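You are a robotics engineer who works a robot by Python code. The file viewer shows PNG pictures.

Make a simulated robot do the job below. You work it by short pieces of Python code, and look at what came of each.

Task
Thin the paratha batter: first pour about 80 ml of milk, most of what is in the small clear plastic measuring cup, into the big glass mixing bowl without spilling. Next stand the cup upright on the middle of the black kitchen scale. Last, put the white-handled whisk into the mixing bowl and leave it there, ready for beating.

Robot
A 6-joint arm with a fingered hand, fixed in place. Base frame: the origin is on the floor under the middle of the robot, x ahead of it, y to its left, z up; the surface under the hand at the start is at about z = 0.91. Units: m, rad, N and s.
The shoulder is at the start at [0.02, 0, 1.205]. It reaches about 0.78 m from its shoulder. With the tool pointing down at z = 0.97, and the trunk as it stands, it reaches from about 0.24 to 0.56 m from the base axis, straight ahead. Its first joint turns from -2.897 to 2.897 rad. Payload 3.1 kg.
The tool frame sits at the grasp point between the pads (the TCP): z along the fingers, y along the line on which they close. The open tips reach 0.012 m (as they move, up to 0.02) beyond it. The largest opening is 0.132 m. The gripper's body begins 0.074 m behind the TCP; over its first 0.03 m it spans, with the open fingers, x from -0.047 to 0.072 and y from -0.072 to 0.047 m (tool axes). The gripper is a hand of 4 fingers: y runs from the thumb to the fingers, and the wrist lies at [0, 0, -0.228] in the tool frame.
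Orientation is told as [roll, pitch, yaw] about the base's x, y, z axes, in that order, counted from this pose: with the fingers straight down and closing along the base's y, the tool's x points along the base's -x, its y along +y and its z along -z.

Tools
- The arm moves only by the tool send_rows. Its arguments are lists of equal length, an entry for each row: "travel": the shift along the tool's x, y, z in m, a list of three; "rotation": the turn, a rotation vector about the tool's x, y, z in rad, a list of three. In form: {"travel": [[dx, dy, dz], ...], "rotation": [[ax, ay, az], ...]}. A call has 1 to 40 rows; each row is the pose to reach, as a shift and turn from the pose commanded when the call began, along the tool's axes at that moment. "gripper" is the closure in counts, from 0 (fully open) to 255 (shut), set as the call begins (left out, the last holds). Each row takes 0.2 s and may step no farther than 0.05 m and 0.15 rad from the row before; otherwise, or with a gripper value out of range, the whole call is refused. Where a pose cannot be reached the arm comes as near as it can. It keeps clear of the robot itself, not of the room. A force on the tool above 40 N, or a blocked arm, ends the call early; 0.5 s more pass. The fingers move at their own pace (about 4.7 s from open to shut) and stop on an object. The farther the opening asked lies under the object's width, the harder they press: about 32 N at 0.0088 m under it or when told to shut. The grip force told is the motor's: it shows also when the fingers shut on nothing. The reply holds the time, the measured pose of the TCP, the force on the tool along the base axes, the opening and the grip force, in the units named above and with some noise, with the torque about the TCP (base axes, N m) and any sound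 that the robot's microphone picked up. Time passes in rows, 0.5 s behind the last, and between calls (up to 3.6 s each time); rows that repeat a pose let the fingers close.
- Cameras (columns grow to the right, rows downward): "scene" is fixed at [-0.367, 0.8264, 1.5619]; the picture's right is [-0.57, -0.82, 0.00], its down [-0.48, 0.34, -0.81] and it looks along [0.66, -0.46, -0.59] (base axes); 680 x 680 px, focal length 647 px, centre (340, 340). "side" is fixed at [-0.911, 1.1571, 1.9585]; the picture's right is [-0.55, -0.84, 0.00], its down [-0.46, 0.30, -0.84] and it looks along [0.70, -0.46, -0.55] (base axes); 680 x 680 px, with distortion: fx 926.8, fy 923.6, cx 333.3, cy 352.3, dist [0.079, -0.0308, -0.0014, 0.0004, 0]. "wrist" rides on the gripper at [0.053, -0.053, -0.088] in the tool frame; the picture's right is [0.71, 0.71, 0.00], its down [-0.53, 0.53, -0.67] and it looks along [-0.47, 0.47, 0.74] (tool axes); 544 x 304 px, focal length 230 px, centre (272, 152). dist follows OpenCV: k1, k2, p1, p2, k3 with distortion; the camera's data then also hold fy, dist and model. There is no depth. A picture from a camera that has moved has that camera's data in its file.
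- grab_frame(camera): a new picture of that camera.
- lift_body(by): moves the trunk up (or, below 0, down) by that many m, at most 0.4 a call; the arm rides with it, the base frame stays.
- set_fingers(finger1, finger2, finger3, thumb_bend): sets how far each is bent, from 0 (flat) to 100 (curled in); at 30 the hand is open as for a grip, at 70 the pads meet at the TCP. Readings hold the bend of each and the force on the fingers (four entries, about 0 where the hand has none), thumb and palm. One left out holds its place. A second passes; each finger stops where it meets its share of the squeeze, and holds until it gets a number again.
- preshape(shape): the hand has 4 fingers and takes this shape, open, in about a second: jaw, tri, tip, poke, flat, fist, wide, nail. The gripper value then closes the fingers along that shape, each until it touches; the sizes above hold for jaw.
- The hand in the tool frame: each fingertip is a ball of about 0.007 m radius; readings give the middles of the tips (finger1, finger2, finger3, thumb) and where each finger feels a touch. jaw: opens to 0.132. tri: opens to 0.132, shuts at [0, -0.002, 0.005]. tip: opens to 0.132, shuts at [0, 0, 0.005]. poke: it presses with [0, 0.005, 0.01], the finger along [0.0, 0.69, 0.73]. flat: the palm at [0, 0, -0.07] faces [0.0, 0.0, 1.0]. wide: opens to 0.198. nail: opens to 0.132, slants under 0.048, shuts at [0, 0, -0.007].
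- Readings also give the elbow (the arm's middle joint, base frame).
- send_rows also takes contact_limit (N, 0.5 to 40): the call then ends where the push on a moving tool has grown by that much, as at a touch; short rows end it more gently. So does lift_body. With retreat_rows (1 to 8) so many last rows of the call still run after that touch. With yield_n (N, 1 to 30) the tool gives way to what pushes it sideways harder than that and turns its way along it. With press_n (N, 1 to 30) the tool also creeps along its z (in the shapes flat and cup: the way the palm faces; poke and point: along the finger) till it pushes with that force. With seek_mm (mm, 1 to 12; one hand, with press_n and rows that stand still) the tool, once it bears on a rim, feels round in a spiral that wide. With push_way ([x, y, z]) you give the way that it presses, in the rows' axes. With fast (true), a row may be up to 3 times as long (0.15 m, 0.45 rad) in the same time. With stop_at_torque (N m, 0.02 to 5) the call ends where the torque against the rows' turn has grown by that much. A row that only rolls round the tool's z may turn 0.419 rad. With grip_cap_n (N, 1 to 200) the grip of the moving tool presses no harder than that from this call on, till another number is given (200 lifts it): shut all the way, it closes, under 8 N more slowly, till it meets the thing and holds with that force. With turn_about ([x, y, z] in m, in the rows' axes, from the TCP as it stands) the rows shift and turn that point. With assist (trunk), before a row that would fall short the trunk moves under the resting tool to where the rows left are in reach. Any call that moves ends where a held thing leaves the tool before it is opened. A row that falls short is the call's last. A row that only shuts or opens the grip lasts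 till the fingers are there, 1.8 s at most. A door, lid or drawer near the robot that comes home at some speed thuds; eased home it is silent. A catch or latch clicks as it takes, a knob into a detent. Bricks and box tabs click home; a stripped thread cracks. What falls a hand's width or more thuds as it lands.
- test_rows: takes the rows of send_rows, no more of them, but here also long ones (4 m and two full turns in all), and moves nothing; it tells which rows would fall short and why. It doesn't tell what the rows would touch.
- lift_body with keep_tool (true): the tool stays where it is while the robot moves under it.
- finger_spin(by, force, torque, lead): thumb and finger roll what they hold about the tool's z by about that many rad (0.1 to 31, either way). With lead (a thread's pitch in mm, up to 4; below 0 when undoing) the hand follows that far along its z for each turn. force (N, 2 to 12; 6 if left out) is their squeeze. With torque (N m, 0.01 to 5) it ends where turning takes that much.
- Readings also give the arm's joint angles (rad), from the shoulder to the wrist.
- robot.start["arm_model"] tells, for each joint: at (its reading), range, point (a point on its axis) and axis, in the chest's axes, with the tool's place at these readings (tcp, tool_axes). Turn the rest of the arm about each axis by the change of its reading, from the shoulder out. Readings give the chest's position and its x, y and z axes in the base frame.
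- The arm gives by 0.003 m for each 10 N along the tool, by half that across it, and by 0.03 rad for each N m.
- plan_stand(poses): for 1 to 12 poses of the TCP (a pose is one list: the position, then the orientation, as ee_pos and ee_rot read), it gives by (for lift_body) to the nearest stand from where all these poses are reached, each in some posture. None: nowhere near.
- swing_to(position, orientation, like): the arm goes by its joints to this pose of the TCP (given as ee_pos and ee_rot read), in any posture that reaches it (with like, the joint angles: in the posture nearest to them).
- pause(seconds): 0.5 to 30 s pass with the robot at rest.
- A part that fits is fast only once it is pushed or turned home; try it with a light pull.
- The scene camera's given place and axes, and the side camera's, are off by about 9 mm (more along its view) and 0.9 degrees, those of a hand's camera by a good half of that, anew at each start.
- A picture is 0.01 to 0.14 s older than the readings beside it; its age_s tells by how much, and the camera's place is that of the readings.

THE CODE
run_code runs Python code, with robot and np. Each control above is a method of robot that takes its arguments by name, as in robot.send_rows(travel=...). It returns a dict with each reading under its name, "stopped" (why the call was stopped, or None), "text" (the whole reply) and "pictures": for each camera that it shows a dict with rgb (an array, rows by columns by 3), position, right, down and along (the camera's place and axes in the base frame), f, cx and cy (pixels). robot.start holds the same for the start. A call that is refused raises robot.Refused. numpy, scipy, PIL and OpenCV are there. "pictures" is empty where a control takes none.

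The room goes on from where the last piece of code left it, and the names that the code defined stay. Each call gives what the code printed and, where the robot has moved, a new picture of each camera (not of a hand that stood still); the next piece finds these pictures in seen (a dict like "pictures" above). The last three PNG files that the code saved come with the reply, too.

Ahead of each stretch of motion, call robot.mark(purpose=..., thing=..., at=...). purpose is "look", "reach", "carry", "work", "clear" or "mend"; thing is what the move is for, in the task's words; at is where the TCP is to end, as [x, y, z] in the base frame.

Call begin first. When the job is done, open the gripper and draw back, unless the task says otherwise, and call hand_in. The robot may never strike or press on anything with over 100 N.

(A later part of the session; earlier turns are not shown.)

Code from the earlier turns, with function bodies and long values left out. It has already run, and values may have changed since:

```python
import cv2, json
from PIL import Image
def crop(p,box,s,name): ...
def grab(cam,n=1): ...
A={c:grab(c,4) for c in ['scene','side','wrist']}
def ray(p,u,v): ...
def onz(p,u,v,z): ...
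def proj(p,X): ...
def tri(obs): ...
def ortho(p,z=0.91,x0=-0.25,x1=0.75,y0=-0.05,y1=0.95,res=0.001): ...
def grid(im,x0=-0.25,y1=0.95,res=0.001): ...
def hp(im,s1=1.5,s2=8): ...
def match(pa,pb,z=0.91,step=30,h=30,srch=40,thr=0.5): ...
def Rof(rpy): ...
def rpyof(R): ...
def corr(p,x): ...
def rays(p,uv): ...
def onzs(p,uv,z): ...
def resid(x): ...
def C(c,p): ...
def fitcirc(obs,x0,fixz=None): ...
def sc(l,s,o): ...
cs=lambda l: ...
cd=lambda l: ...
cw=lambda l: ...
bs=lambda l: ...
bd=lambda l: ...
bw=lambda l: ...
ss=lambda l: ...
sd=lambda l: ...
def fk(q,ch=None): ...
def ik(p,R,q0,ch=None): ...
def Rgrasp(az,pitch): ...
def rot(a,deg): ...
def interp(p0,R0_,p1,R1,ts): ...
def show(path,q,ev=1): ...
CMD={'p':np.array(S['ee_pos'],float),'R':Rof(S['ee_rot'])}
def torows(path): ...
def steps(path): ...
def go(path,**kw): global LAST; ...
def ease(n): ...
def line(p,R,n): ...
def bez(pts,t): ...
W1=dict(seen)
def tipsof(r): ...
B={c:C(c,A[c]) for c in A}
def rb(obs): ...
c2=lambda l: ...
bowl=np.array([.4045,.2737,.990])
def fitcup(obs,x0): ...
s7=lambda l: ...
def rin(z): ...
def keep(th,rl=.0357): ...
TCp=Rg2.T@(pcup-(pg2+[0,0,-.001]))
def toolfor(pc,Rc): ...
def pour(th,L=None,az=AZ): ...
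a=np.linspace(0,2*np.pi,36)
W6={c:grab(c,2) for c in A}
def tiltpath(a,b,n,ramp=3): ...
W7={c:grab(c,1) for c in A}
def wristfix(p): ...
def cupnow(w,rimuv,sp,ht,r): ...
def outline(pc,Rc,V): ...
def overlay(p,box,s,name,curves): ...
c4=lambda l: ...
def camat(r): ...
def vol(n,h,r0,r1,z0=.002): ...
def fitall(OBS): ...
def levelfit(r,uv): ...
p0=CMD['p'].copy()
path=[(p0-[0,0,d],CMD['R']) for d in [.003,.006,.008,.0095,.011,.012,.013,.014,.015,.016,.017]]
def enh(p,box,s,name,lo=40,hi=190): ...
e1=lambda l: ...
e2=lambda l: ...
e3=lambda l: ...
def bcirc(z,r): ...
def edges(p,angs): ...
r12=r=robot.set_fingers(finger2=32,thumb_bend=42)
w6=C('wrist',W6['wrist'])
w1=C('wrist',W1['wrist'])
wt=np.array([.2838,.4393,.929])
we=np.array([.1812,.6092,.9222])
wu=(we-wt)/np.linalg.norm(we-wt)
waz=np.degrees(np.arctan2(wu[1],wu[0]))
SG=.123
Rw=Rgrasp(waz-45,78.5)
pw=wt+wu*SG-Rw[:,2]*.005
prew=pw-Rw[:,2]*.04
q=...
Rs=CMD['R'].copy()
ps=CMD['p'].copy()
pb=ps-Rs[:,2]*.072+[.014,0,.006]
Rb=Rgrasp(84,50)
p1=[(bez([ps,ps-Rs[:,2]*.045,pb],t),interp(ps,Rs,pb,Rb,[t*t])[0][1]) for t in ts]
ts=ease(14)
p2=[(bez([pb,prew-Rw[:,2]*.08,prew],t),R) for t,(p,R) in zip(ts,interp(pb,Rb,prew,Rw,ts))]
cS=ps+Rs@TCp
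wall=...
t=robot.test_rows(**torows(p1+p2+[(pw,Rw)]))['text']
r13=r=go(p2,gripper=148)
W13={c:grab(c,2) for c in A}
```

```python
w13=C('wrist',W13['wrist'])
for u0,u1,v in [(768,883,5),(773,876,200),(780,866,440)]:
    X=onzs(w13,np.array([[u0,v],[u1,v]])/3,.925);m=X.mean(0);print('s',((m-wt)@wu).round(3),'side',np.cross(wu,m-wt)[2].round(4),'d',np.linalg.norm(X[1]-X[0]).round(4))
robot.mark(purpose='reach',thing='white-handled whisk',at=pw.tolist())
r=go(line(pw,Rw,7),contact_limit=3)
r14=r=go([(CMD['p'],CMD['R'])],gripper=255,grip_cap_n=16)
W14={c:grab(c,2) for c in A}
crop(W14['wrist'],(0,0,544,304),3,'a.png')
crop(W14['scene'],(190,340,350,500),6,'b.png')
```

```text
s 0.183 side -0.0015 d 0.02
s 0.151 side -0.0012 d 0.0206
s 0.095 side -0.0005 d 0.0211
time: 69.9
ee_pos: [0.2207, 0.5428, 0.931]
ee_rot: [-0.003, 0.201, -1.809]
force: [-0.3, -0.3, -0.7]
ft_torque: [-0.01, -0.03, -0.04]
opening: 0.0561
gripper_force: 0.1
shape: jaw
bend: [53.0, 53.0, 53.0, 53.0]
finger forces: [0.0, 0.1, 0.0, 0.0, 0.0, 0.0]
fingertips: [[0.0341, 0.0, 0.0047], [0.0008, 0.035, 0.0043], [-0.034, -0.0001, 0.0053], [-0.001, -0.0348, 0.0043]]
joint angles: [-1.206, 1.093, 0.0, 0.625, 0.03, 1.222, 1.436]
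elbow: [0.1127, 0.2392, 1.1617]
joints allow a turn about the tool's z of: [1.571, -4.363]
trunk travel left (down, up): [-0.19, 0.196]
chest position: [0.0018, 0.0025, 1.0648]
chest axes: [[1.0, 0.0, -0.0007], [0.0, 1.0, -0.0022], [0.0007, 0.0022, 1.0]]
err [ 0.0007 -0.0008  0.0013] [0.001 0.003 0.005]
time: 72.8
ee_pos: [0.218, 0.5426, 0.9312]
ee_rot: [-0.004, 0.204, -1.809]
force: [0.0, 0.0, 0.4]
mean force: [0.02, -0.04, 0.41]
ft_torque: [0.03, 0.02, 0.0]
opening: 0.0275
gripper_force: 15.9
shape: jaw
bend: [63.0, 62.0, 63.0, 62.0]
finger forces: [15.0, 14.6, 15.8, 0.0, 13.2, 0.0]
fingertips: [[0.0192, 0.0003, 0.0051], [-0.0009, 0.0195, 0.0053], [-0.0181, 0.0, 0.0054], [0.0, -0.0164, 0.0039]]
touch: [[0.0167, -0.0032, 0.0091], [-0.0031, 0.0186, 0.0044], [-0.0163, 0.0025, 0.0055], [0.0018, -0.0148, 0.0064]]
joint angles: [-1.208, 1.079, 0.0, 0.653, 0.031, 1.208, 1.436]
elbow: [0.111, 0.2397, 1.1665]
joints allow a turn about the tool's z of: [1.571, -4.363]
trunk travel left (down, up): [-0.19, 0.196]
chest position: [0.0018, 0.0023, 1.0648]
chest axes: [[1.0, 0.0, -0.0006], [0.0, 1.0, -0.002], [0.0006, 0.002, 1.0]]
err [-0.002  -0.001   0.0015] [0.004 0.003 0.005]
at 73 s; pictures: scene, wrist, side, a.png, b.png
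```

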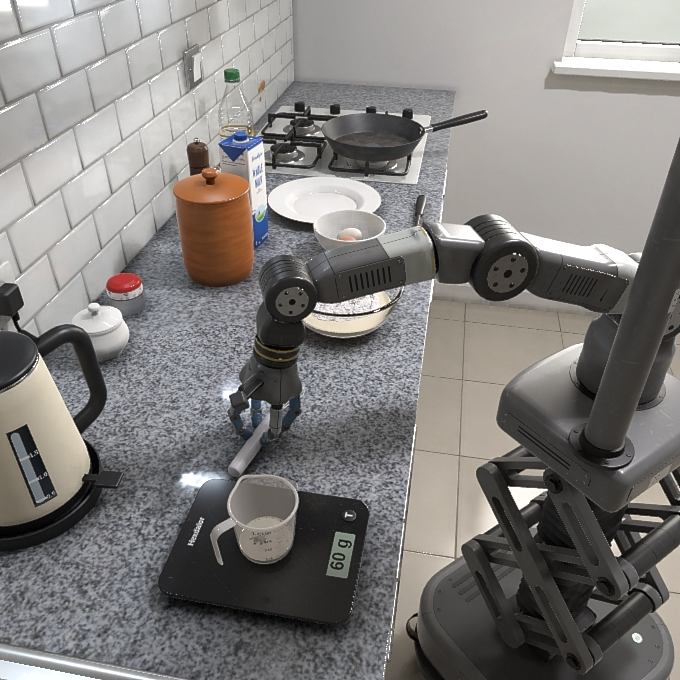

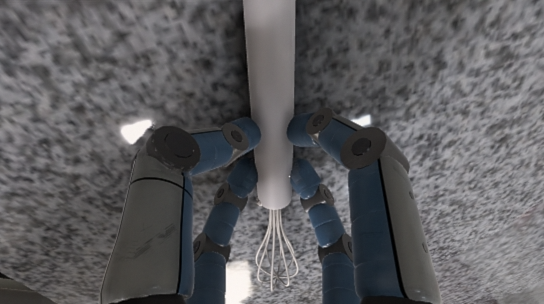

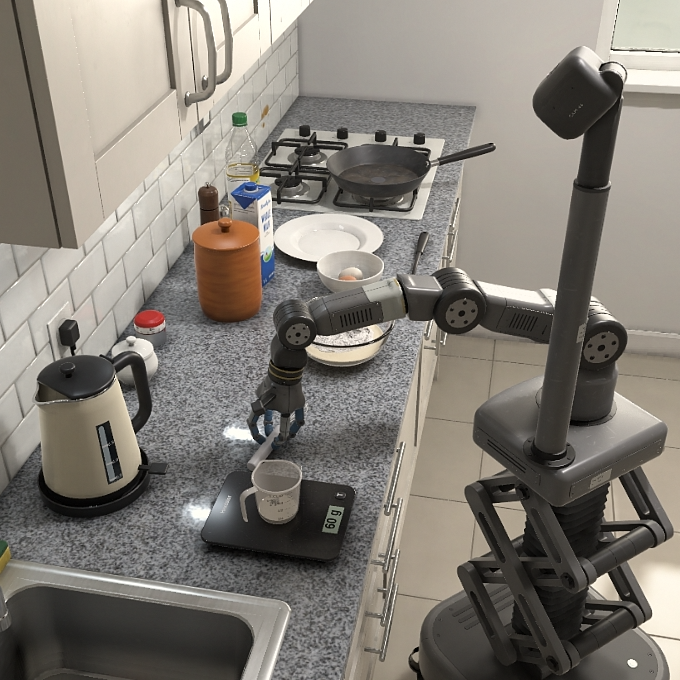

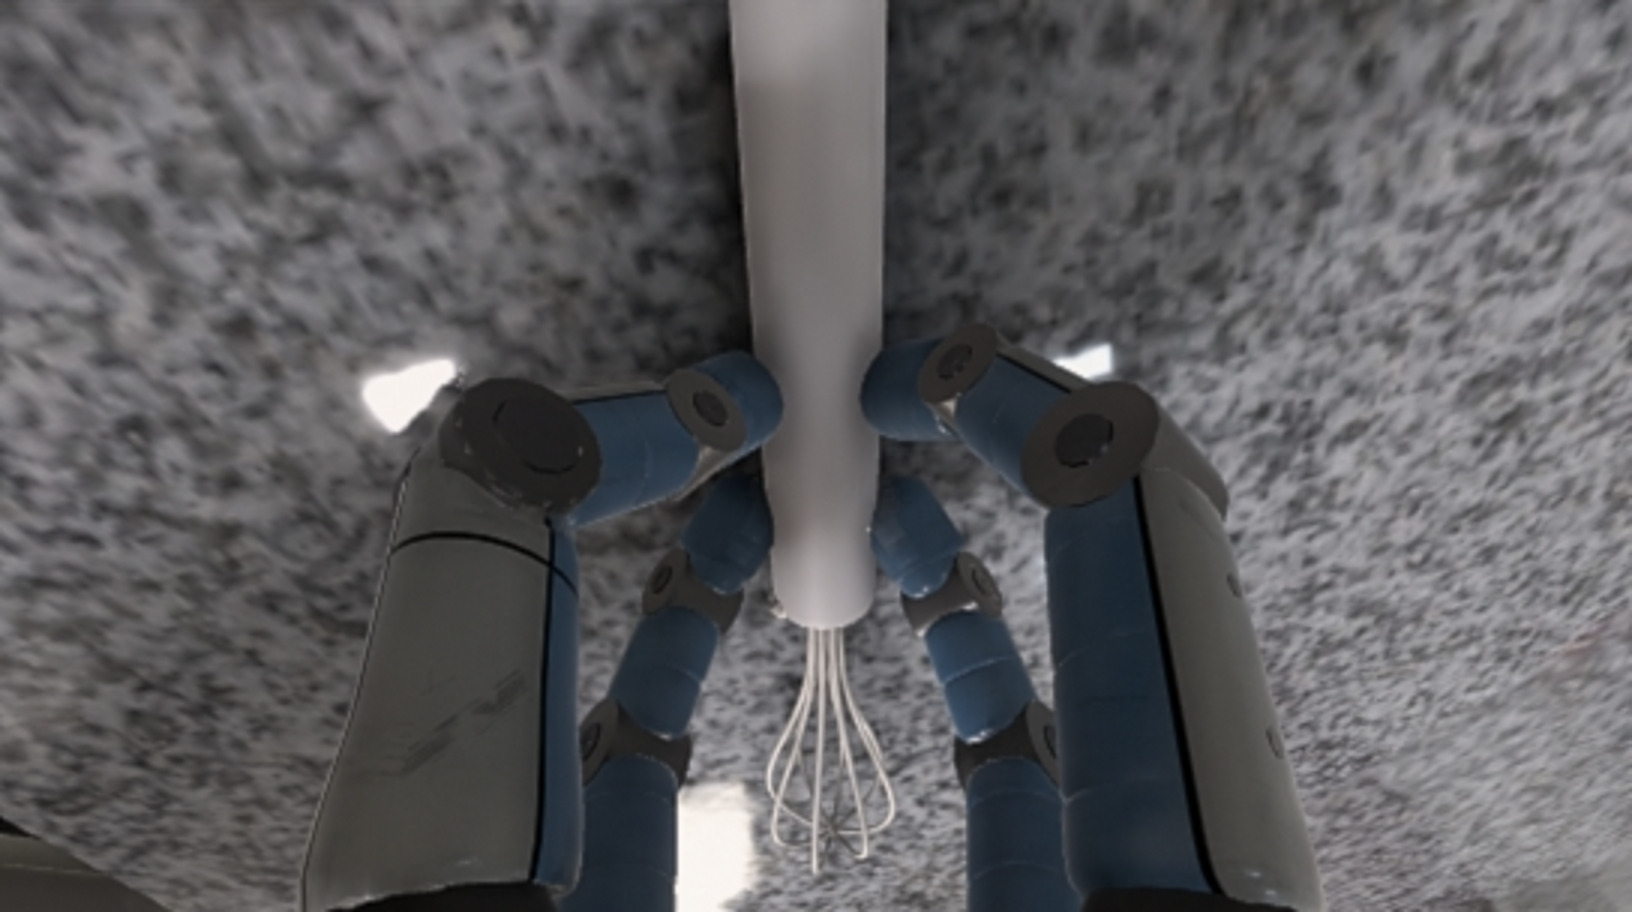

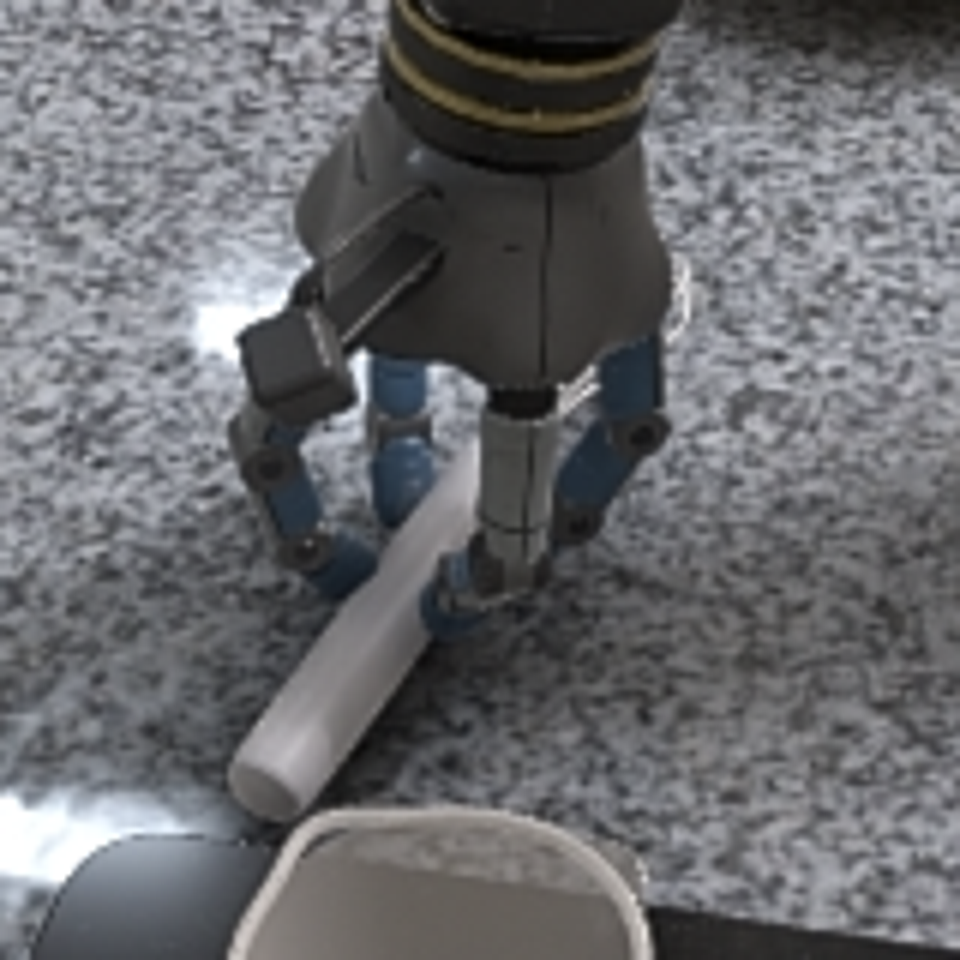

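```python
pT=CMD['p']+[-.001,-.001,.001];RT=CMD['R'].copy()
WU=RT.T@wu;WH=RT.T@(wt+wu*.02-pT)     # axis and head centre in the tool frame
hd=-np.r_[wu[:2],0];hd/=np.linalg.norm(hd);ax=np.cross([0,0,1],hd)
e0=np.degrees(np.arcsin(wu[2]))
def Rwh(el): return rot(ax,el-e0)@RT
EL=27.;Re=Rwh(EL);print(Re@WU)
H1=np.r_[bowl[:2]+hd[:2]*.039,.985];pe=H1-Re@WH
p0=CMD['p'].copy();ts=ease(22)
ss_=lambda x:(lambda y:y*y*(3-2*y))(np.clip(x,0,1))
path=[(bez([p0,p0-RT[:,2]*.16+[0,-.015,0],pe-hd*.07+[0,0,.045],pe],t),Rwh(e0+(EL-e0)*ss_((t-.35)/.65))) for t in ts]
print(steps(path));q=np.array(r14['joint angles'])
rimP=np.c_[bowl[0]+.102*np.cos(np.linspace(0,6.283,200)),bowl[1]+.102*np.sin(np.linspace(0,6.283,200)),np.full(200,.990)]
mn=1
for p,R in path:
    q,e=ik(p,R,q,np.array(r14['chest position']));assert e<1e-3
    for s,rad in [(0,.02),(.03,.015),(.07,.01),(.1,.03),(.14,.01),(.178,.01)]:
        mn=min(mn,np.linalg.norm(rimP-(p+R@(WH+WU*s)),axis=1).min()-rad-.004)
print('least gap to rim',mn,q.round(2));assert mn>.012
t=robot.test_rows(**torows(path+[(pe-[0,0,.055],Re)]))['text'];print(t);assert 'every row' in t
robot.mark(purpose='carry',thing='white-handled whisk into the mixing bowl',at=(pe-[0,0,.05]).tolist())
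r15=r=go(path)
W15={c:grab(c,2) for c in A}
crop(W15['wrist'],(0,0,544,304),3,'a.png')
Rr=Rof(r['ee_rot']);axl=np.array([np.array(r['ee_pos'])+Rr@(WH+WU*s) for s in np.linspace(-.02,.178,40)])
overlay(C('scene',W15['scene']),(250,180,430,350),6,'b.png',[(axl,(255,0,0))])
```

```text
[-0.46059581  0.76272152  0.4539905 ]
(np.float64(0.02484022675414589), 0.0776955779757098)
least gap to rim 0.025231863995446104 [-0.43  0.56  0.    1.38  0.71  1.22  0.45]
every row is in reach
fingertips at the last pose, as now bent (base frame): [[0.383, 0.332, 0.987], [0.395, 0.314, 0.97], [0.37, 0.302, 0.967], [0.361, 0.319, 0.984]]
time: 82.0
ee_pos: [0.378, 0.3141, 1.0363]
ee_rot: [-0.405, 0.528, -1.964]
force: [0.2, -0.2, -1.4]
ft_torque: [-0.03, 0.0, 0.0]
opening: 0.0267
gripper_force: 15.9
shape: jaw
bend: [63.0, 62.0, 63.0, 62.0]
finger forces: [15.0, 17.0, 18.0, 0.1, 13.5, 0.1]
fingertips: [[0.0192, 0.0003, 0.0051], [-0.0009, 0.0195, 0.0053], [-0.0181, 0.0, 0.0054], [0.0, -0.0183, 0.0037]]
touch: [[0.0174, -0.0039, 0.0105], [-0.0039, 0.0179, 0.0054], [-0.0161, 0.0022, 0.0054], [0.0036, -0.0155, 0.0075]]
joint angles: [-0.424, 0.552, 0.0, 1.381, 0.702, 1.216, 0.45]
elbow: [0.1766, 0.0691, 1.2815]
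joints allow a turn about the tool's z of: [2.443, -3.316]
trunk travel left (down, up): [-0.19, 0.196]
chest position: [0.0002, 0.0018, 1.0645]
chest axes: [[1.0, 0.0, -0.0012], [0.0, 1.0, -0.0013], [0.0012, 0.0013, 1.0]]
err [ 0.0006 -0.0005 -0.0001] [-0.008 -0.001 -0.002]
at 83 s; pictures: scene, wrist, side, a.png, b.png
```

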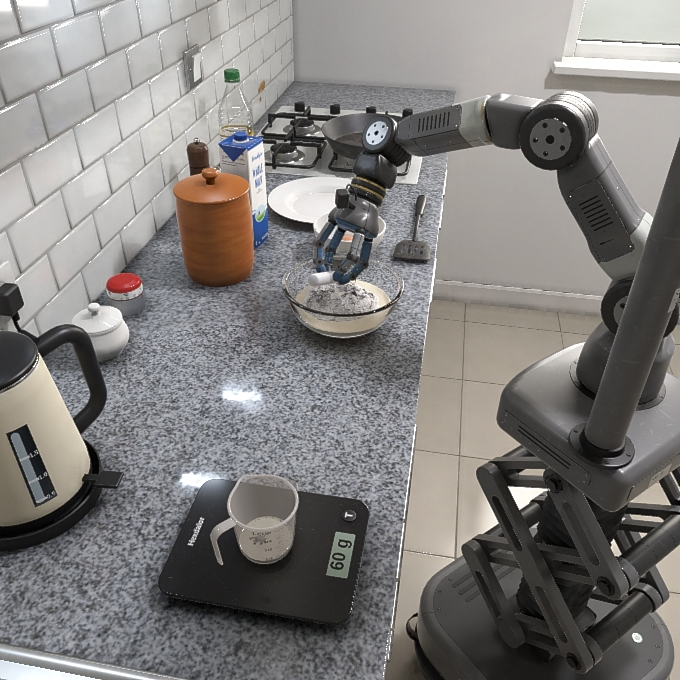

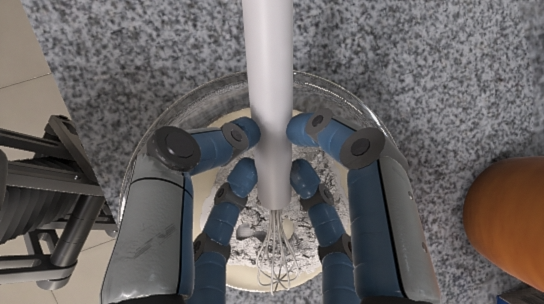

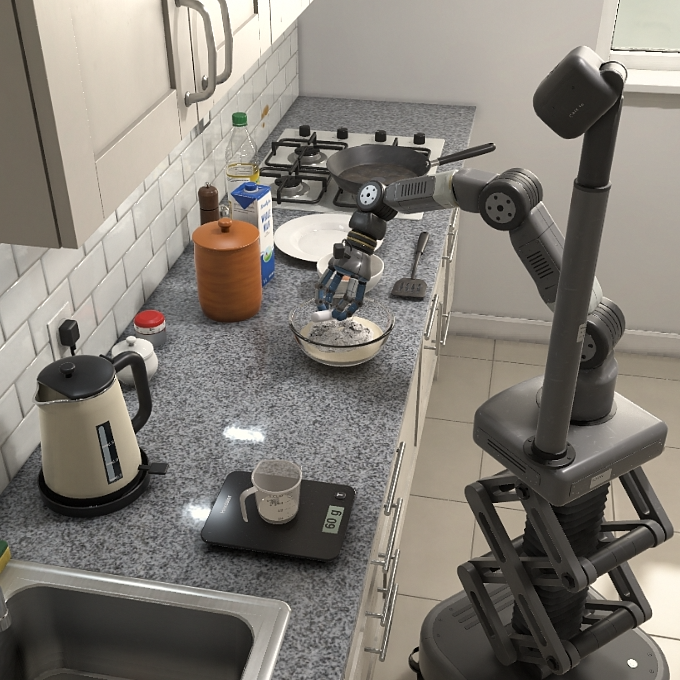

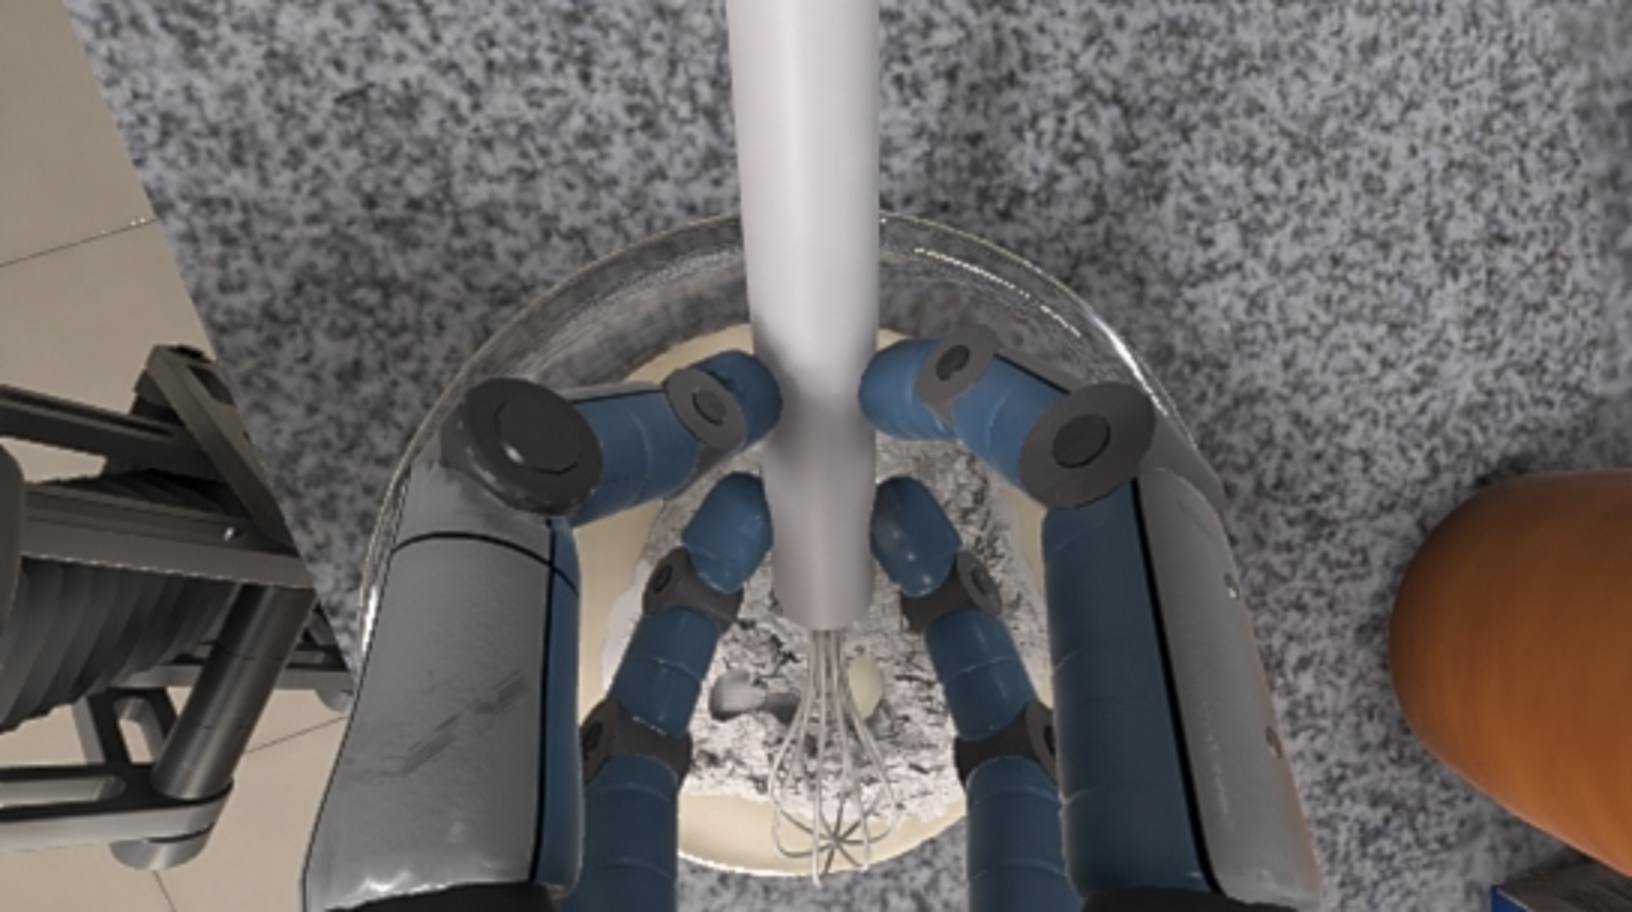

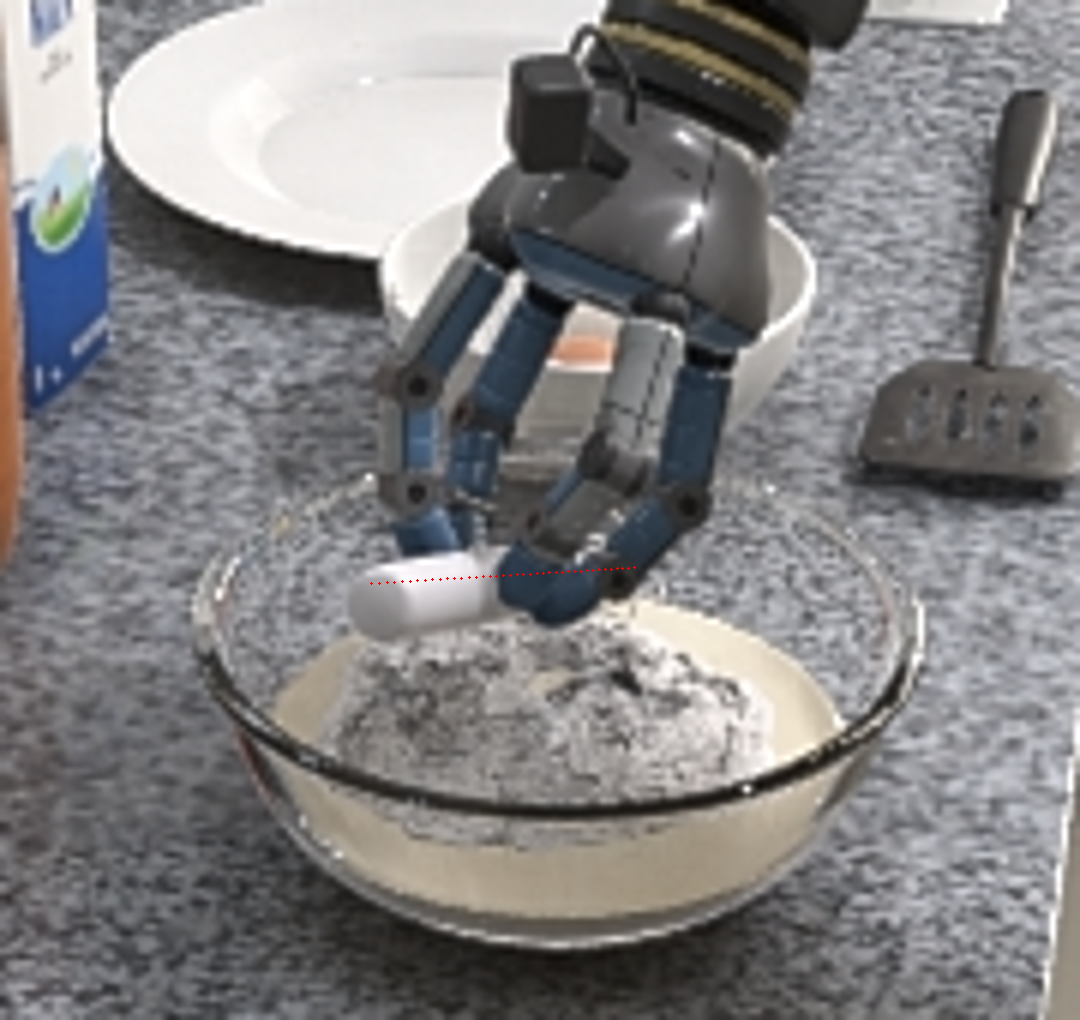

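```python
ds=[.003,.008,.013,.018,.023,.028,.033,.037,.040,.0425,.045,.047,.049,.051,.053,.055,.057]
path=[]
for d in ds:
    R=Rwh(EL+1.5*min(1,d/.03));path.append((H1-[0,0,d]-R@WH,R))
robot.mark(purpose='carry',thing='white-handled whisk into the mixing bowl',at=path[-5][0].tolist())
r16=r=go(path,contact_limit=1.3)
W16={c:grab(c,2) for c in A}
print('head',np.array(r['ee_pos'])+Rof(r['ee_rot'])@WH)
crop(W16['wrist'],(0,0,544,304),3,'a.png')
crop(W16['scene'],(260,210,420,350),7,'b.png')
crop(W16['side'],(270,250,410,380),7,'c.png')
```

```text
time: 86.3
ee_pos: [0.3779, 0.3118, 0.9874]
ee_rot: [-0.433, 0.55, -1.977]
force: [0.9, -0.2, 0.7]
ft_torque: [0.07, -0.01, -0.03]
opening: 0.0264
gripper_force: 16.2
shape: jaw
bend: [63.0, 62.0, 63.0, 62.0]
finger forces: [16.3, 16.6, 18.1, 0.0, 14.2, 0.0]
fingertips: [[0.0192, 0.0003, 0.0051], [-0.0009, 0.0195, 0.0053], [-0.0181, 0.0, 0.0054], [0.0, -0.0183, 0.0037]]
touch: [[0.0175, -0.003, 0.0114], [-0.0038, 0.0175, 0.0047], [-0.0158, 0.002, 0.0054], [0.0028, -0.0161, 0.008]]
joint angles: [-0.408, 0.618, 0.0, 1.473, 0.777, 1.119, 0.314]
elbow: [0.19, 0.0738, 1.2689]
joints allow a turn about the tool's z of: [2.618, -3.316]
trunk travel left (down, up): [-0.19, 0.196]
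chest position: [0.0003, 0.0016, 1.0645]
chest axes: [[1.0, 0.0, -0.0012], [0.0, 1.0, -0.0012], [0.0012, 0.0012, 1.0]]
stopped in row 16: the force on the tool changed by as much as was asked; the commanded pose now lies on the row's line, as far along as the tool got
err [-0.0002 -0.0016  0.0057] [-0.001 -0.001 -0.001]
head [0.42444379 0.23863918 0.93379179]
at 87 s; pictures: scene, wrist, side, a.png, b.png, c.png
```

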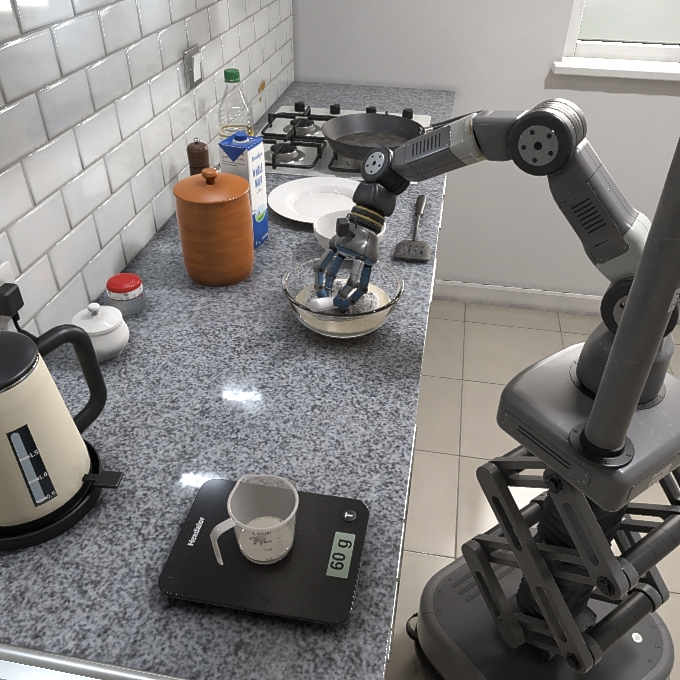

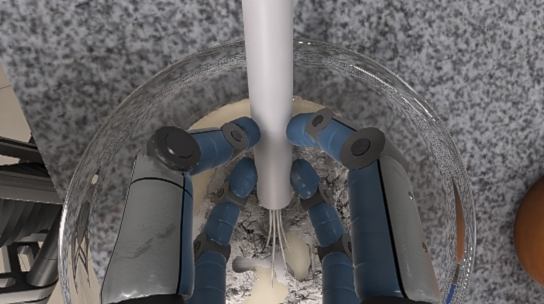

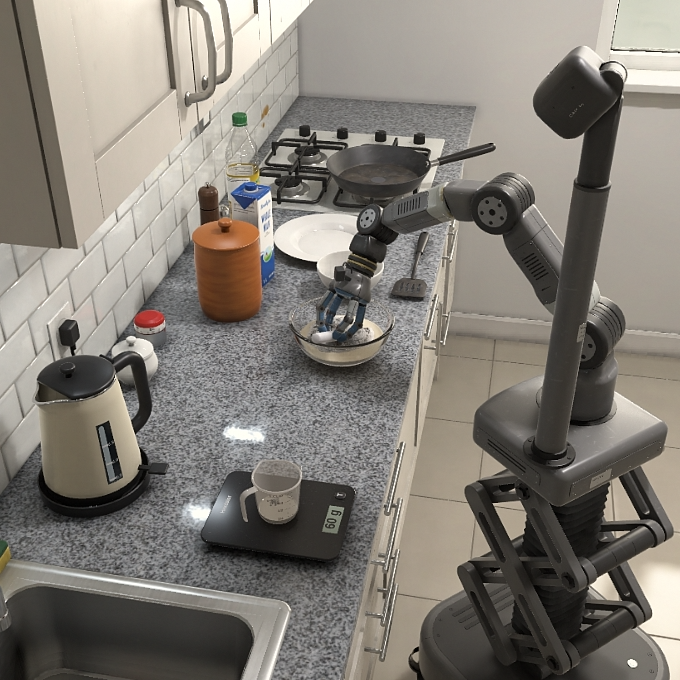

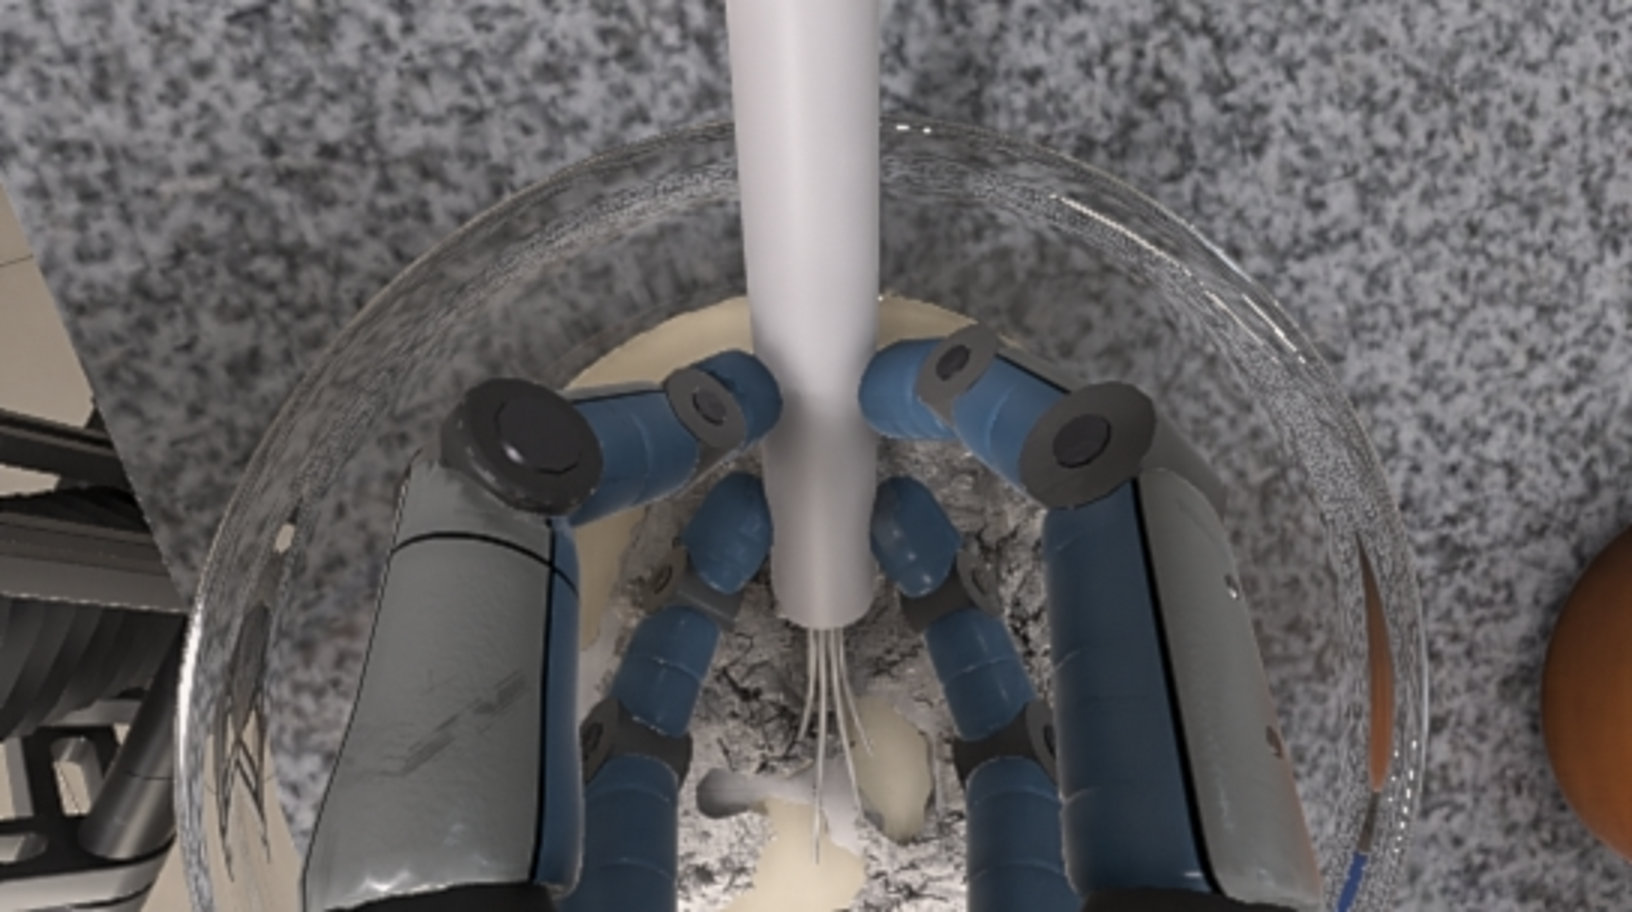

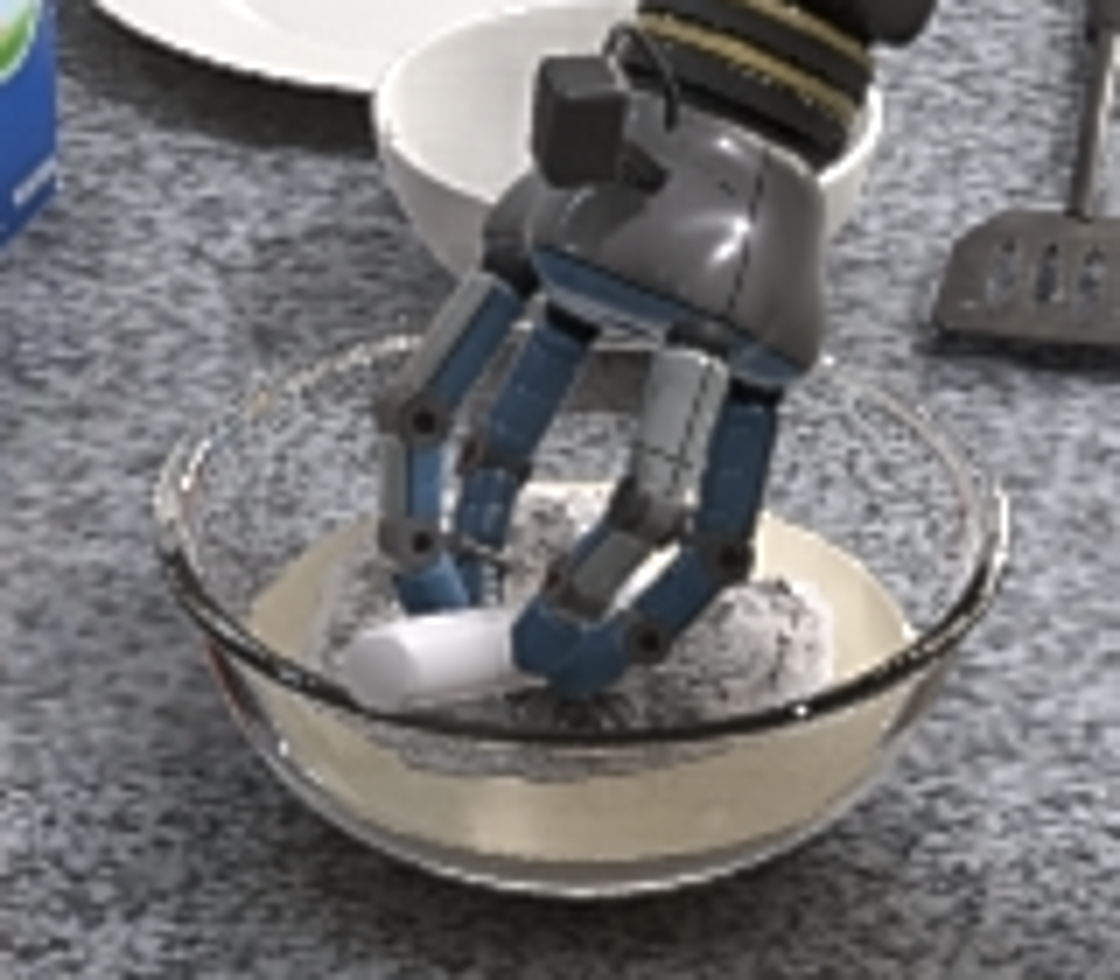

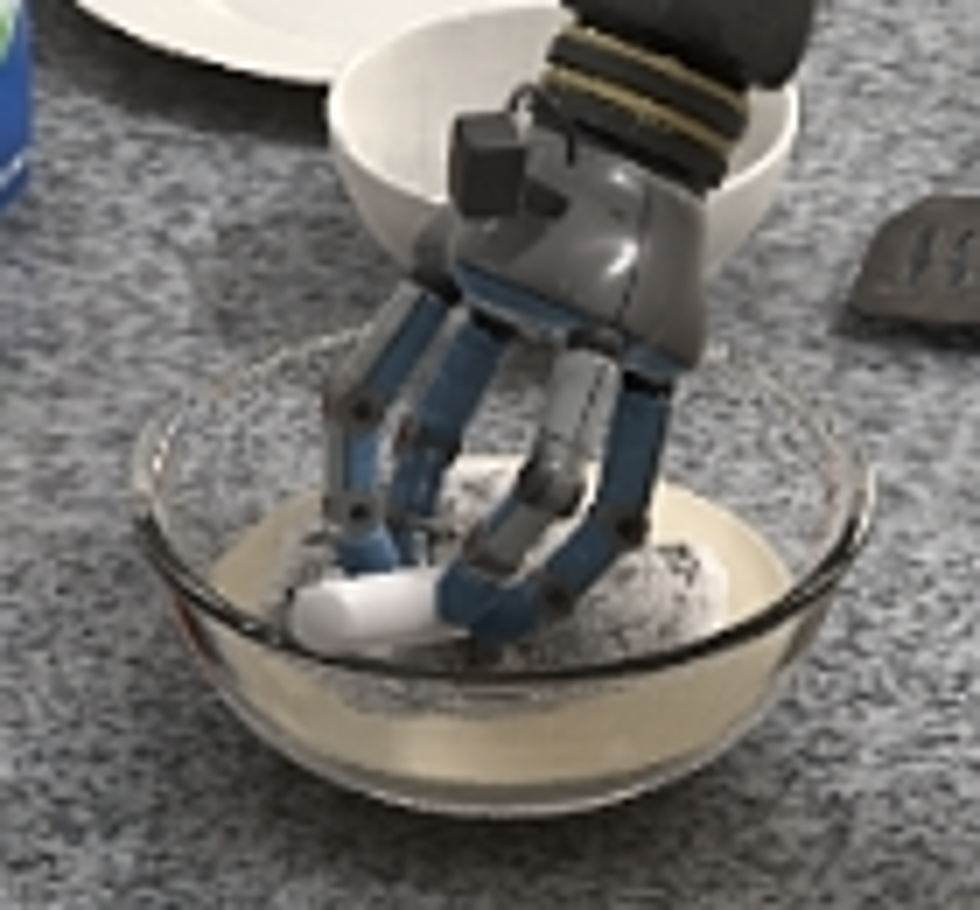

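```python
robot.mark(purpose='clear',thing='white-handled whisk',at=CMD['p'].tolist())
r17=r=go([(CMD['p'],CMD['R'])],gripper=165)
W17={c:grab(c,1) for c in A}
crop(W17['scene'],(260,210,420,350),7,'b.png')
```

```text
time: 88.6
ee_pos: [0.3782, 0.3122, 0.9877]
ee_rot: [-0.434, 0.55, -1.977]
force: [0.5, -0.1, -0.5]
mean force: [0.02, -0.15, 0.22]
ft_torque: [0.04, 0.0, 0.0]
opening: 0.0471
gripper_force: 0.1
shape: jaw
bend: [56.0, 56.0, 56.0, 56.0]
finger forces: [0.0, 0.0, 0.0, 0.0, 0.0, 0.1]
fingertips: [[0.0298, 0.0006, 0.0055], [0.0004, 0.0297, 0.0058], [-0.03, 0.0004, 0.0055], [-0.0005, -0.0306, 0.0044]]
joint angles: [-0.41, 0.62, 0.0, 1.47, 0.775, 1.121, 0.316]
elbow: [0.19, 0.0738, 1.2689]
joints allow a turn about the tool's z of: [2.618, -3.316]
trunk travel left (down, up): [-0.19, 0.196]
chest position: [0.0002, 0.0018, 1.0645]
chest axes: [[1.0, 0.0, -0.0012], [0.0, 1.0, -0.0013], [0.0012, 0.0013, 1.0]]
err [0.0003 0.0004 0.0003] [0.    0.001 0.001]
at 89 s; pictures: scene, wrist, side, b.png
```

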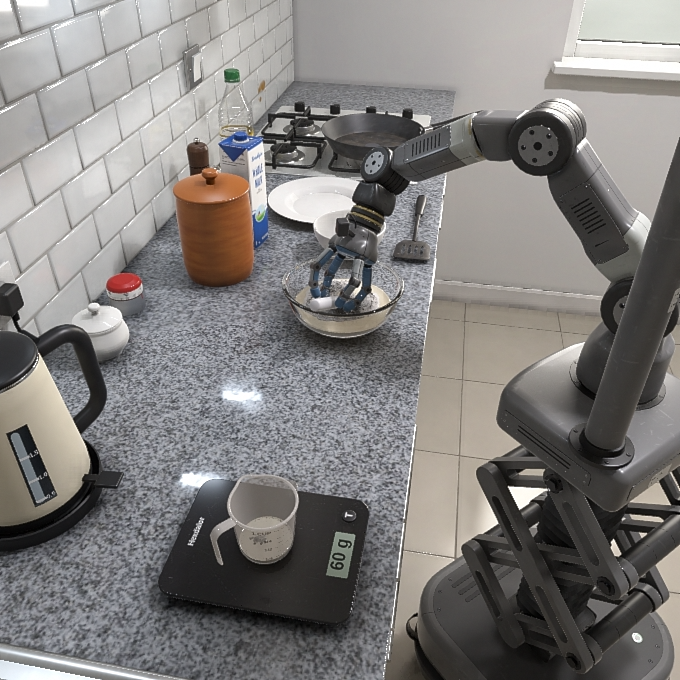

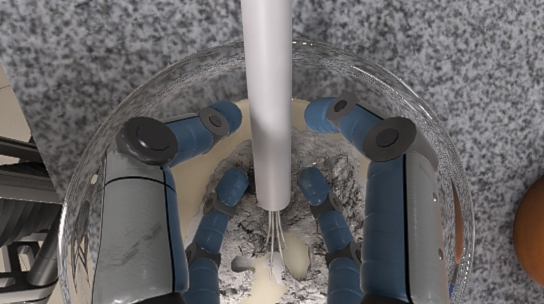

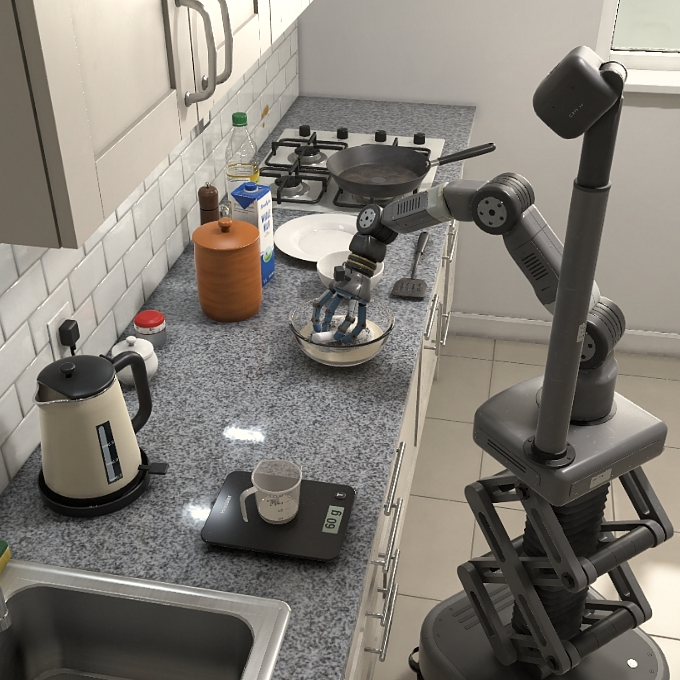

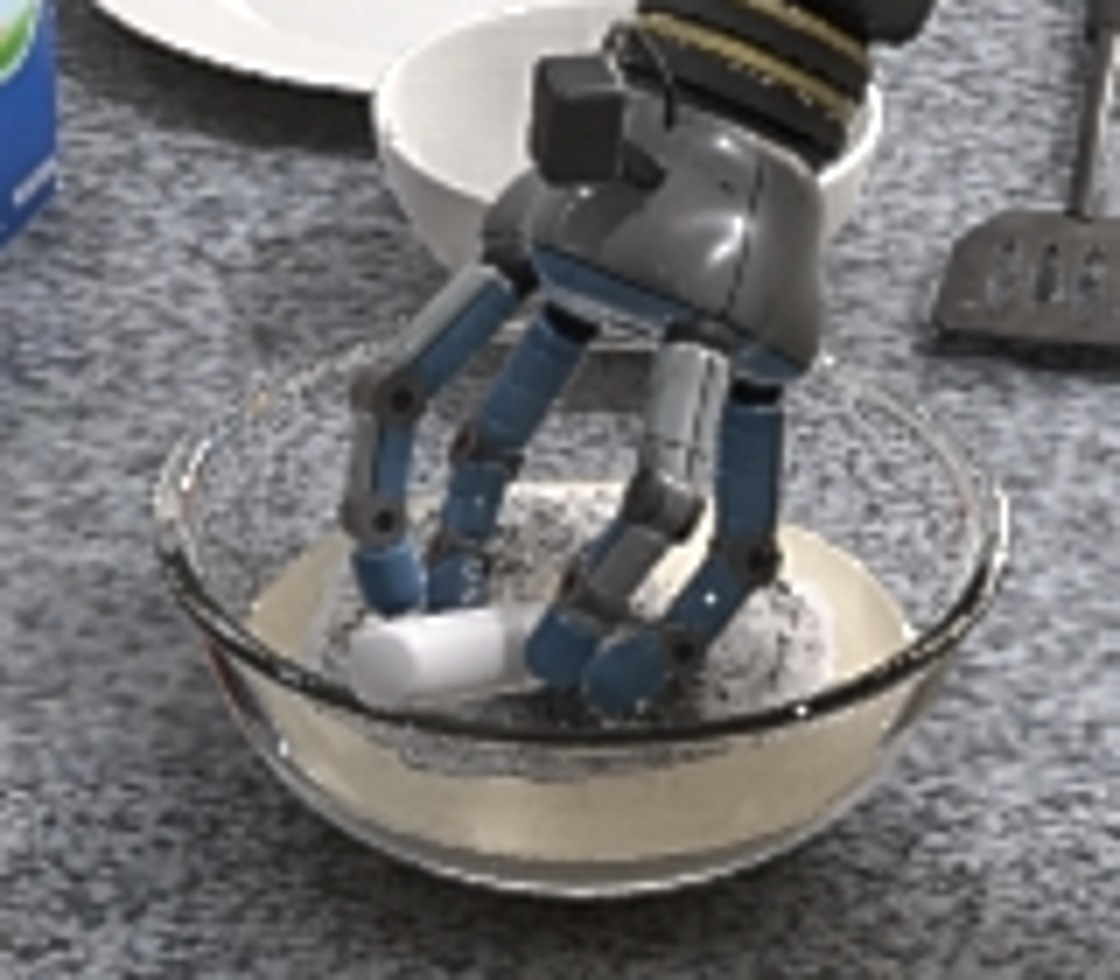

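```python
p0=CMD['p'].copy();Rq=CMD['R'].copy();pf=np.array([.35,.225,1.17])
ts=ease(15)
path=[(bez([p0,p0-Rq[:,2]*.09,pf],t),interp(p0,Rq,pf,Rw,[t*t])[0][1]) for t in ts]
t=robot.test_rows(**torows(path))['text'];print(t);assert 'every row' in t
robot.mark(purpose='clear',thing='white-handled whisk',at=pf.tolist())
r=go(path,gripper=0)
WF={c:grab(c,2) for c in A}
crop(WF['wrist'],(0,0,544,304),3,'a.png')
crop(WF['scene'],(140,220,440,640),2.6,'b.png')
df=np.abs(cv2.GaussianBlur(WF['side']['rgb'].astype(float),(0,0),1)-cv2.GaussianBlur(A['side']['rgb'].astype(float),(0,0),1)).max(2)
Image.fromarray(np.clip(df*3,0,255).astype(np.uint8)).resize((1020,1020)).save('c.png')
```

```text
every row is in reach
fingertips at the last pose, as now bent (base frame): [[0.358, 0.255, 1.17], [0.38, 0.22, 1.164], [0.344, 0.198, 1.158], [0.321, 0.234, 1.164]]
time: 96.0
ee_pos: [0.3507, 0.2254, 1.1694]
ee_rot: [0.001, 0.198, -1.814]
force: [-1.0, 0.6, -0.1]
ft_torque: [-0.02, -0.02, 0.01]
opening: 0.1307
gripper_force: 0.0
shape: jaw
bend: [30.0, 30.0, 30.0, 31.0]
finger forces: [0.0, 0.0, 0.0, 0.1, 0.1, 0.0]
fingertips: [[0.0724, 0.0, 0.0052], [-0.0003, 0.0727, 0.0051], [-0.0721, -0.0001, 0.005], [-0.0003, -0.073, 0.0052]]
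joint angles: [-0.517, 0.262, 0.0, 1.162, 0.143, 1.578, 0.771]
elbow: [0.1104, 0.051, 1.3219]
joints allow a turn about the tool's z of: [2.094, -3.665]
trunk travel left (down, up): [-0.19, 0.196]
chest position: [-0.0001, 0.0018, 1.0645]
chest axes: [[1.0, 0.0, -0.0009], [0.0, 1.0, -0.0013], [0.0009, 0.0013, 1.0]]
err [ 0.0007  0.0004 -0.0006] [-0.003 -0.    -0.001]
at 96 s; pictures: scene, wrist, side, a.png, b.png, c.png
```

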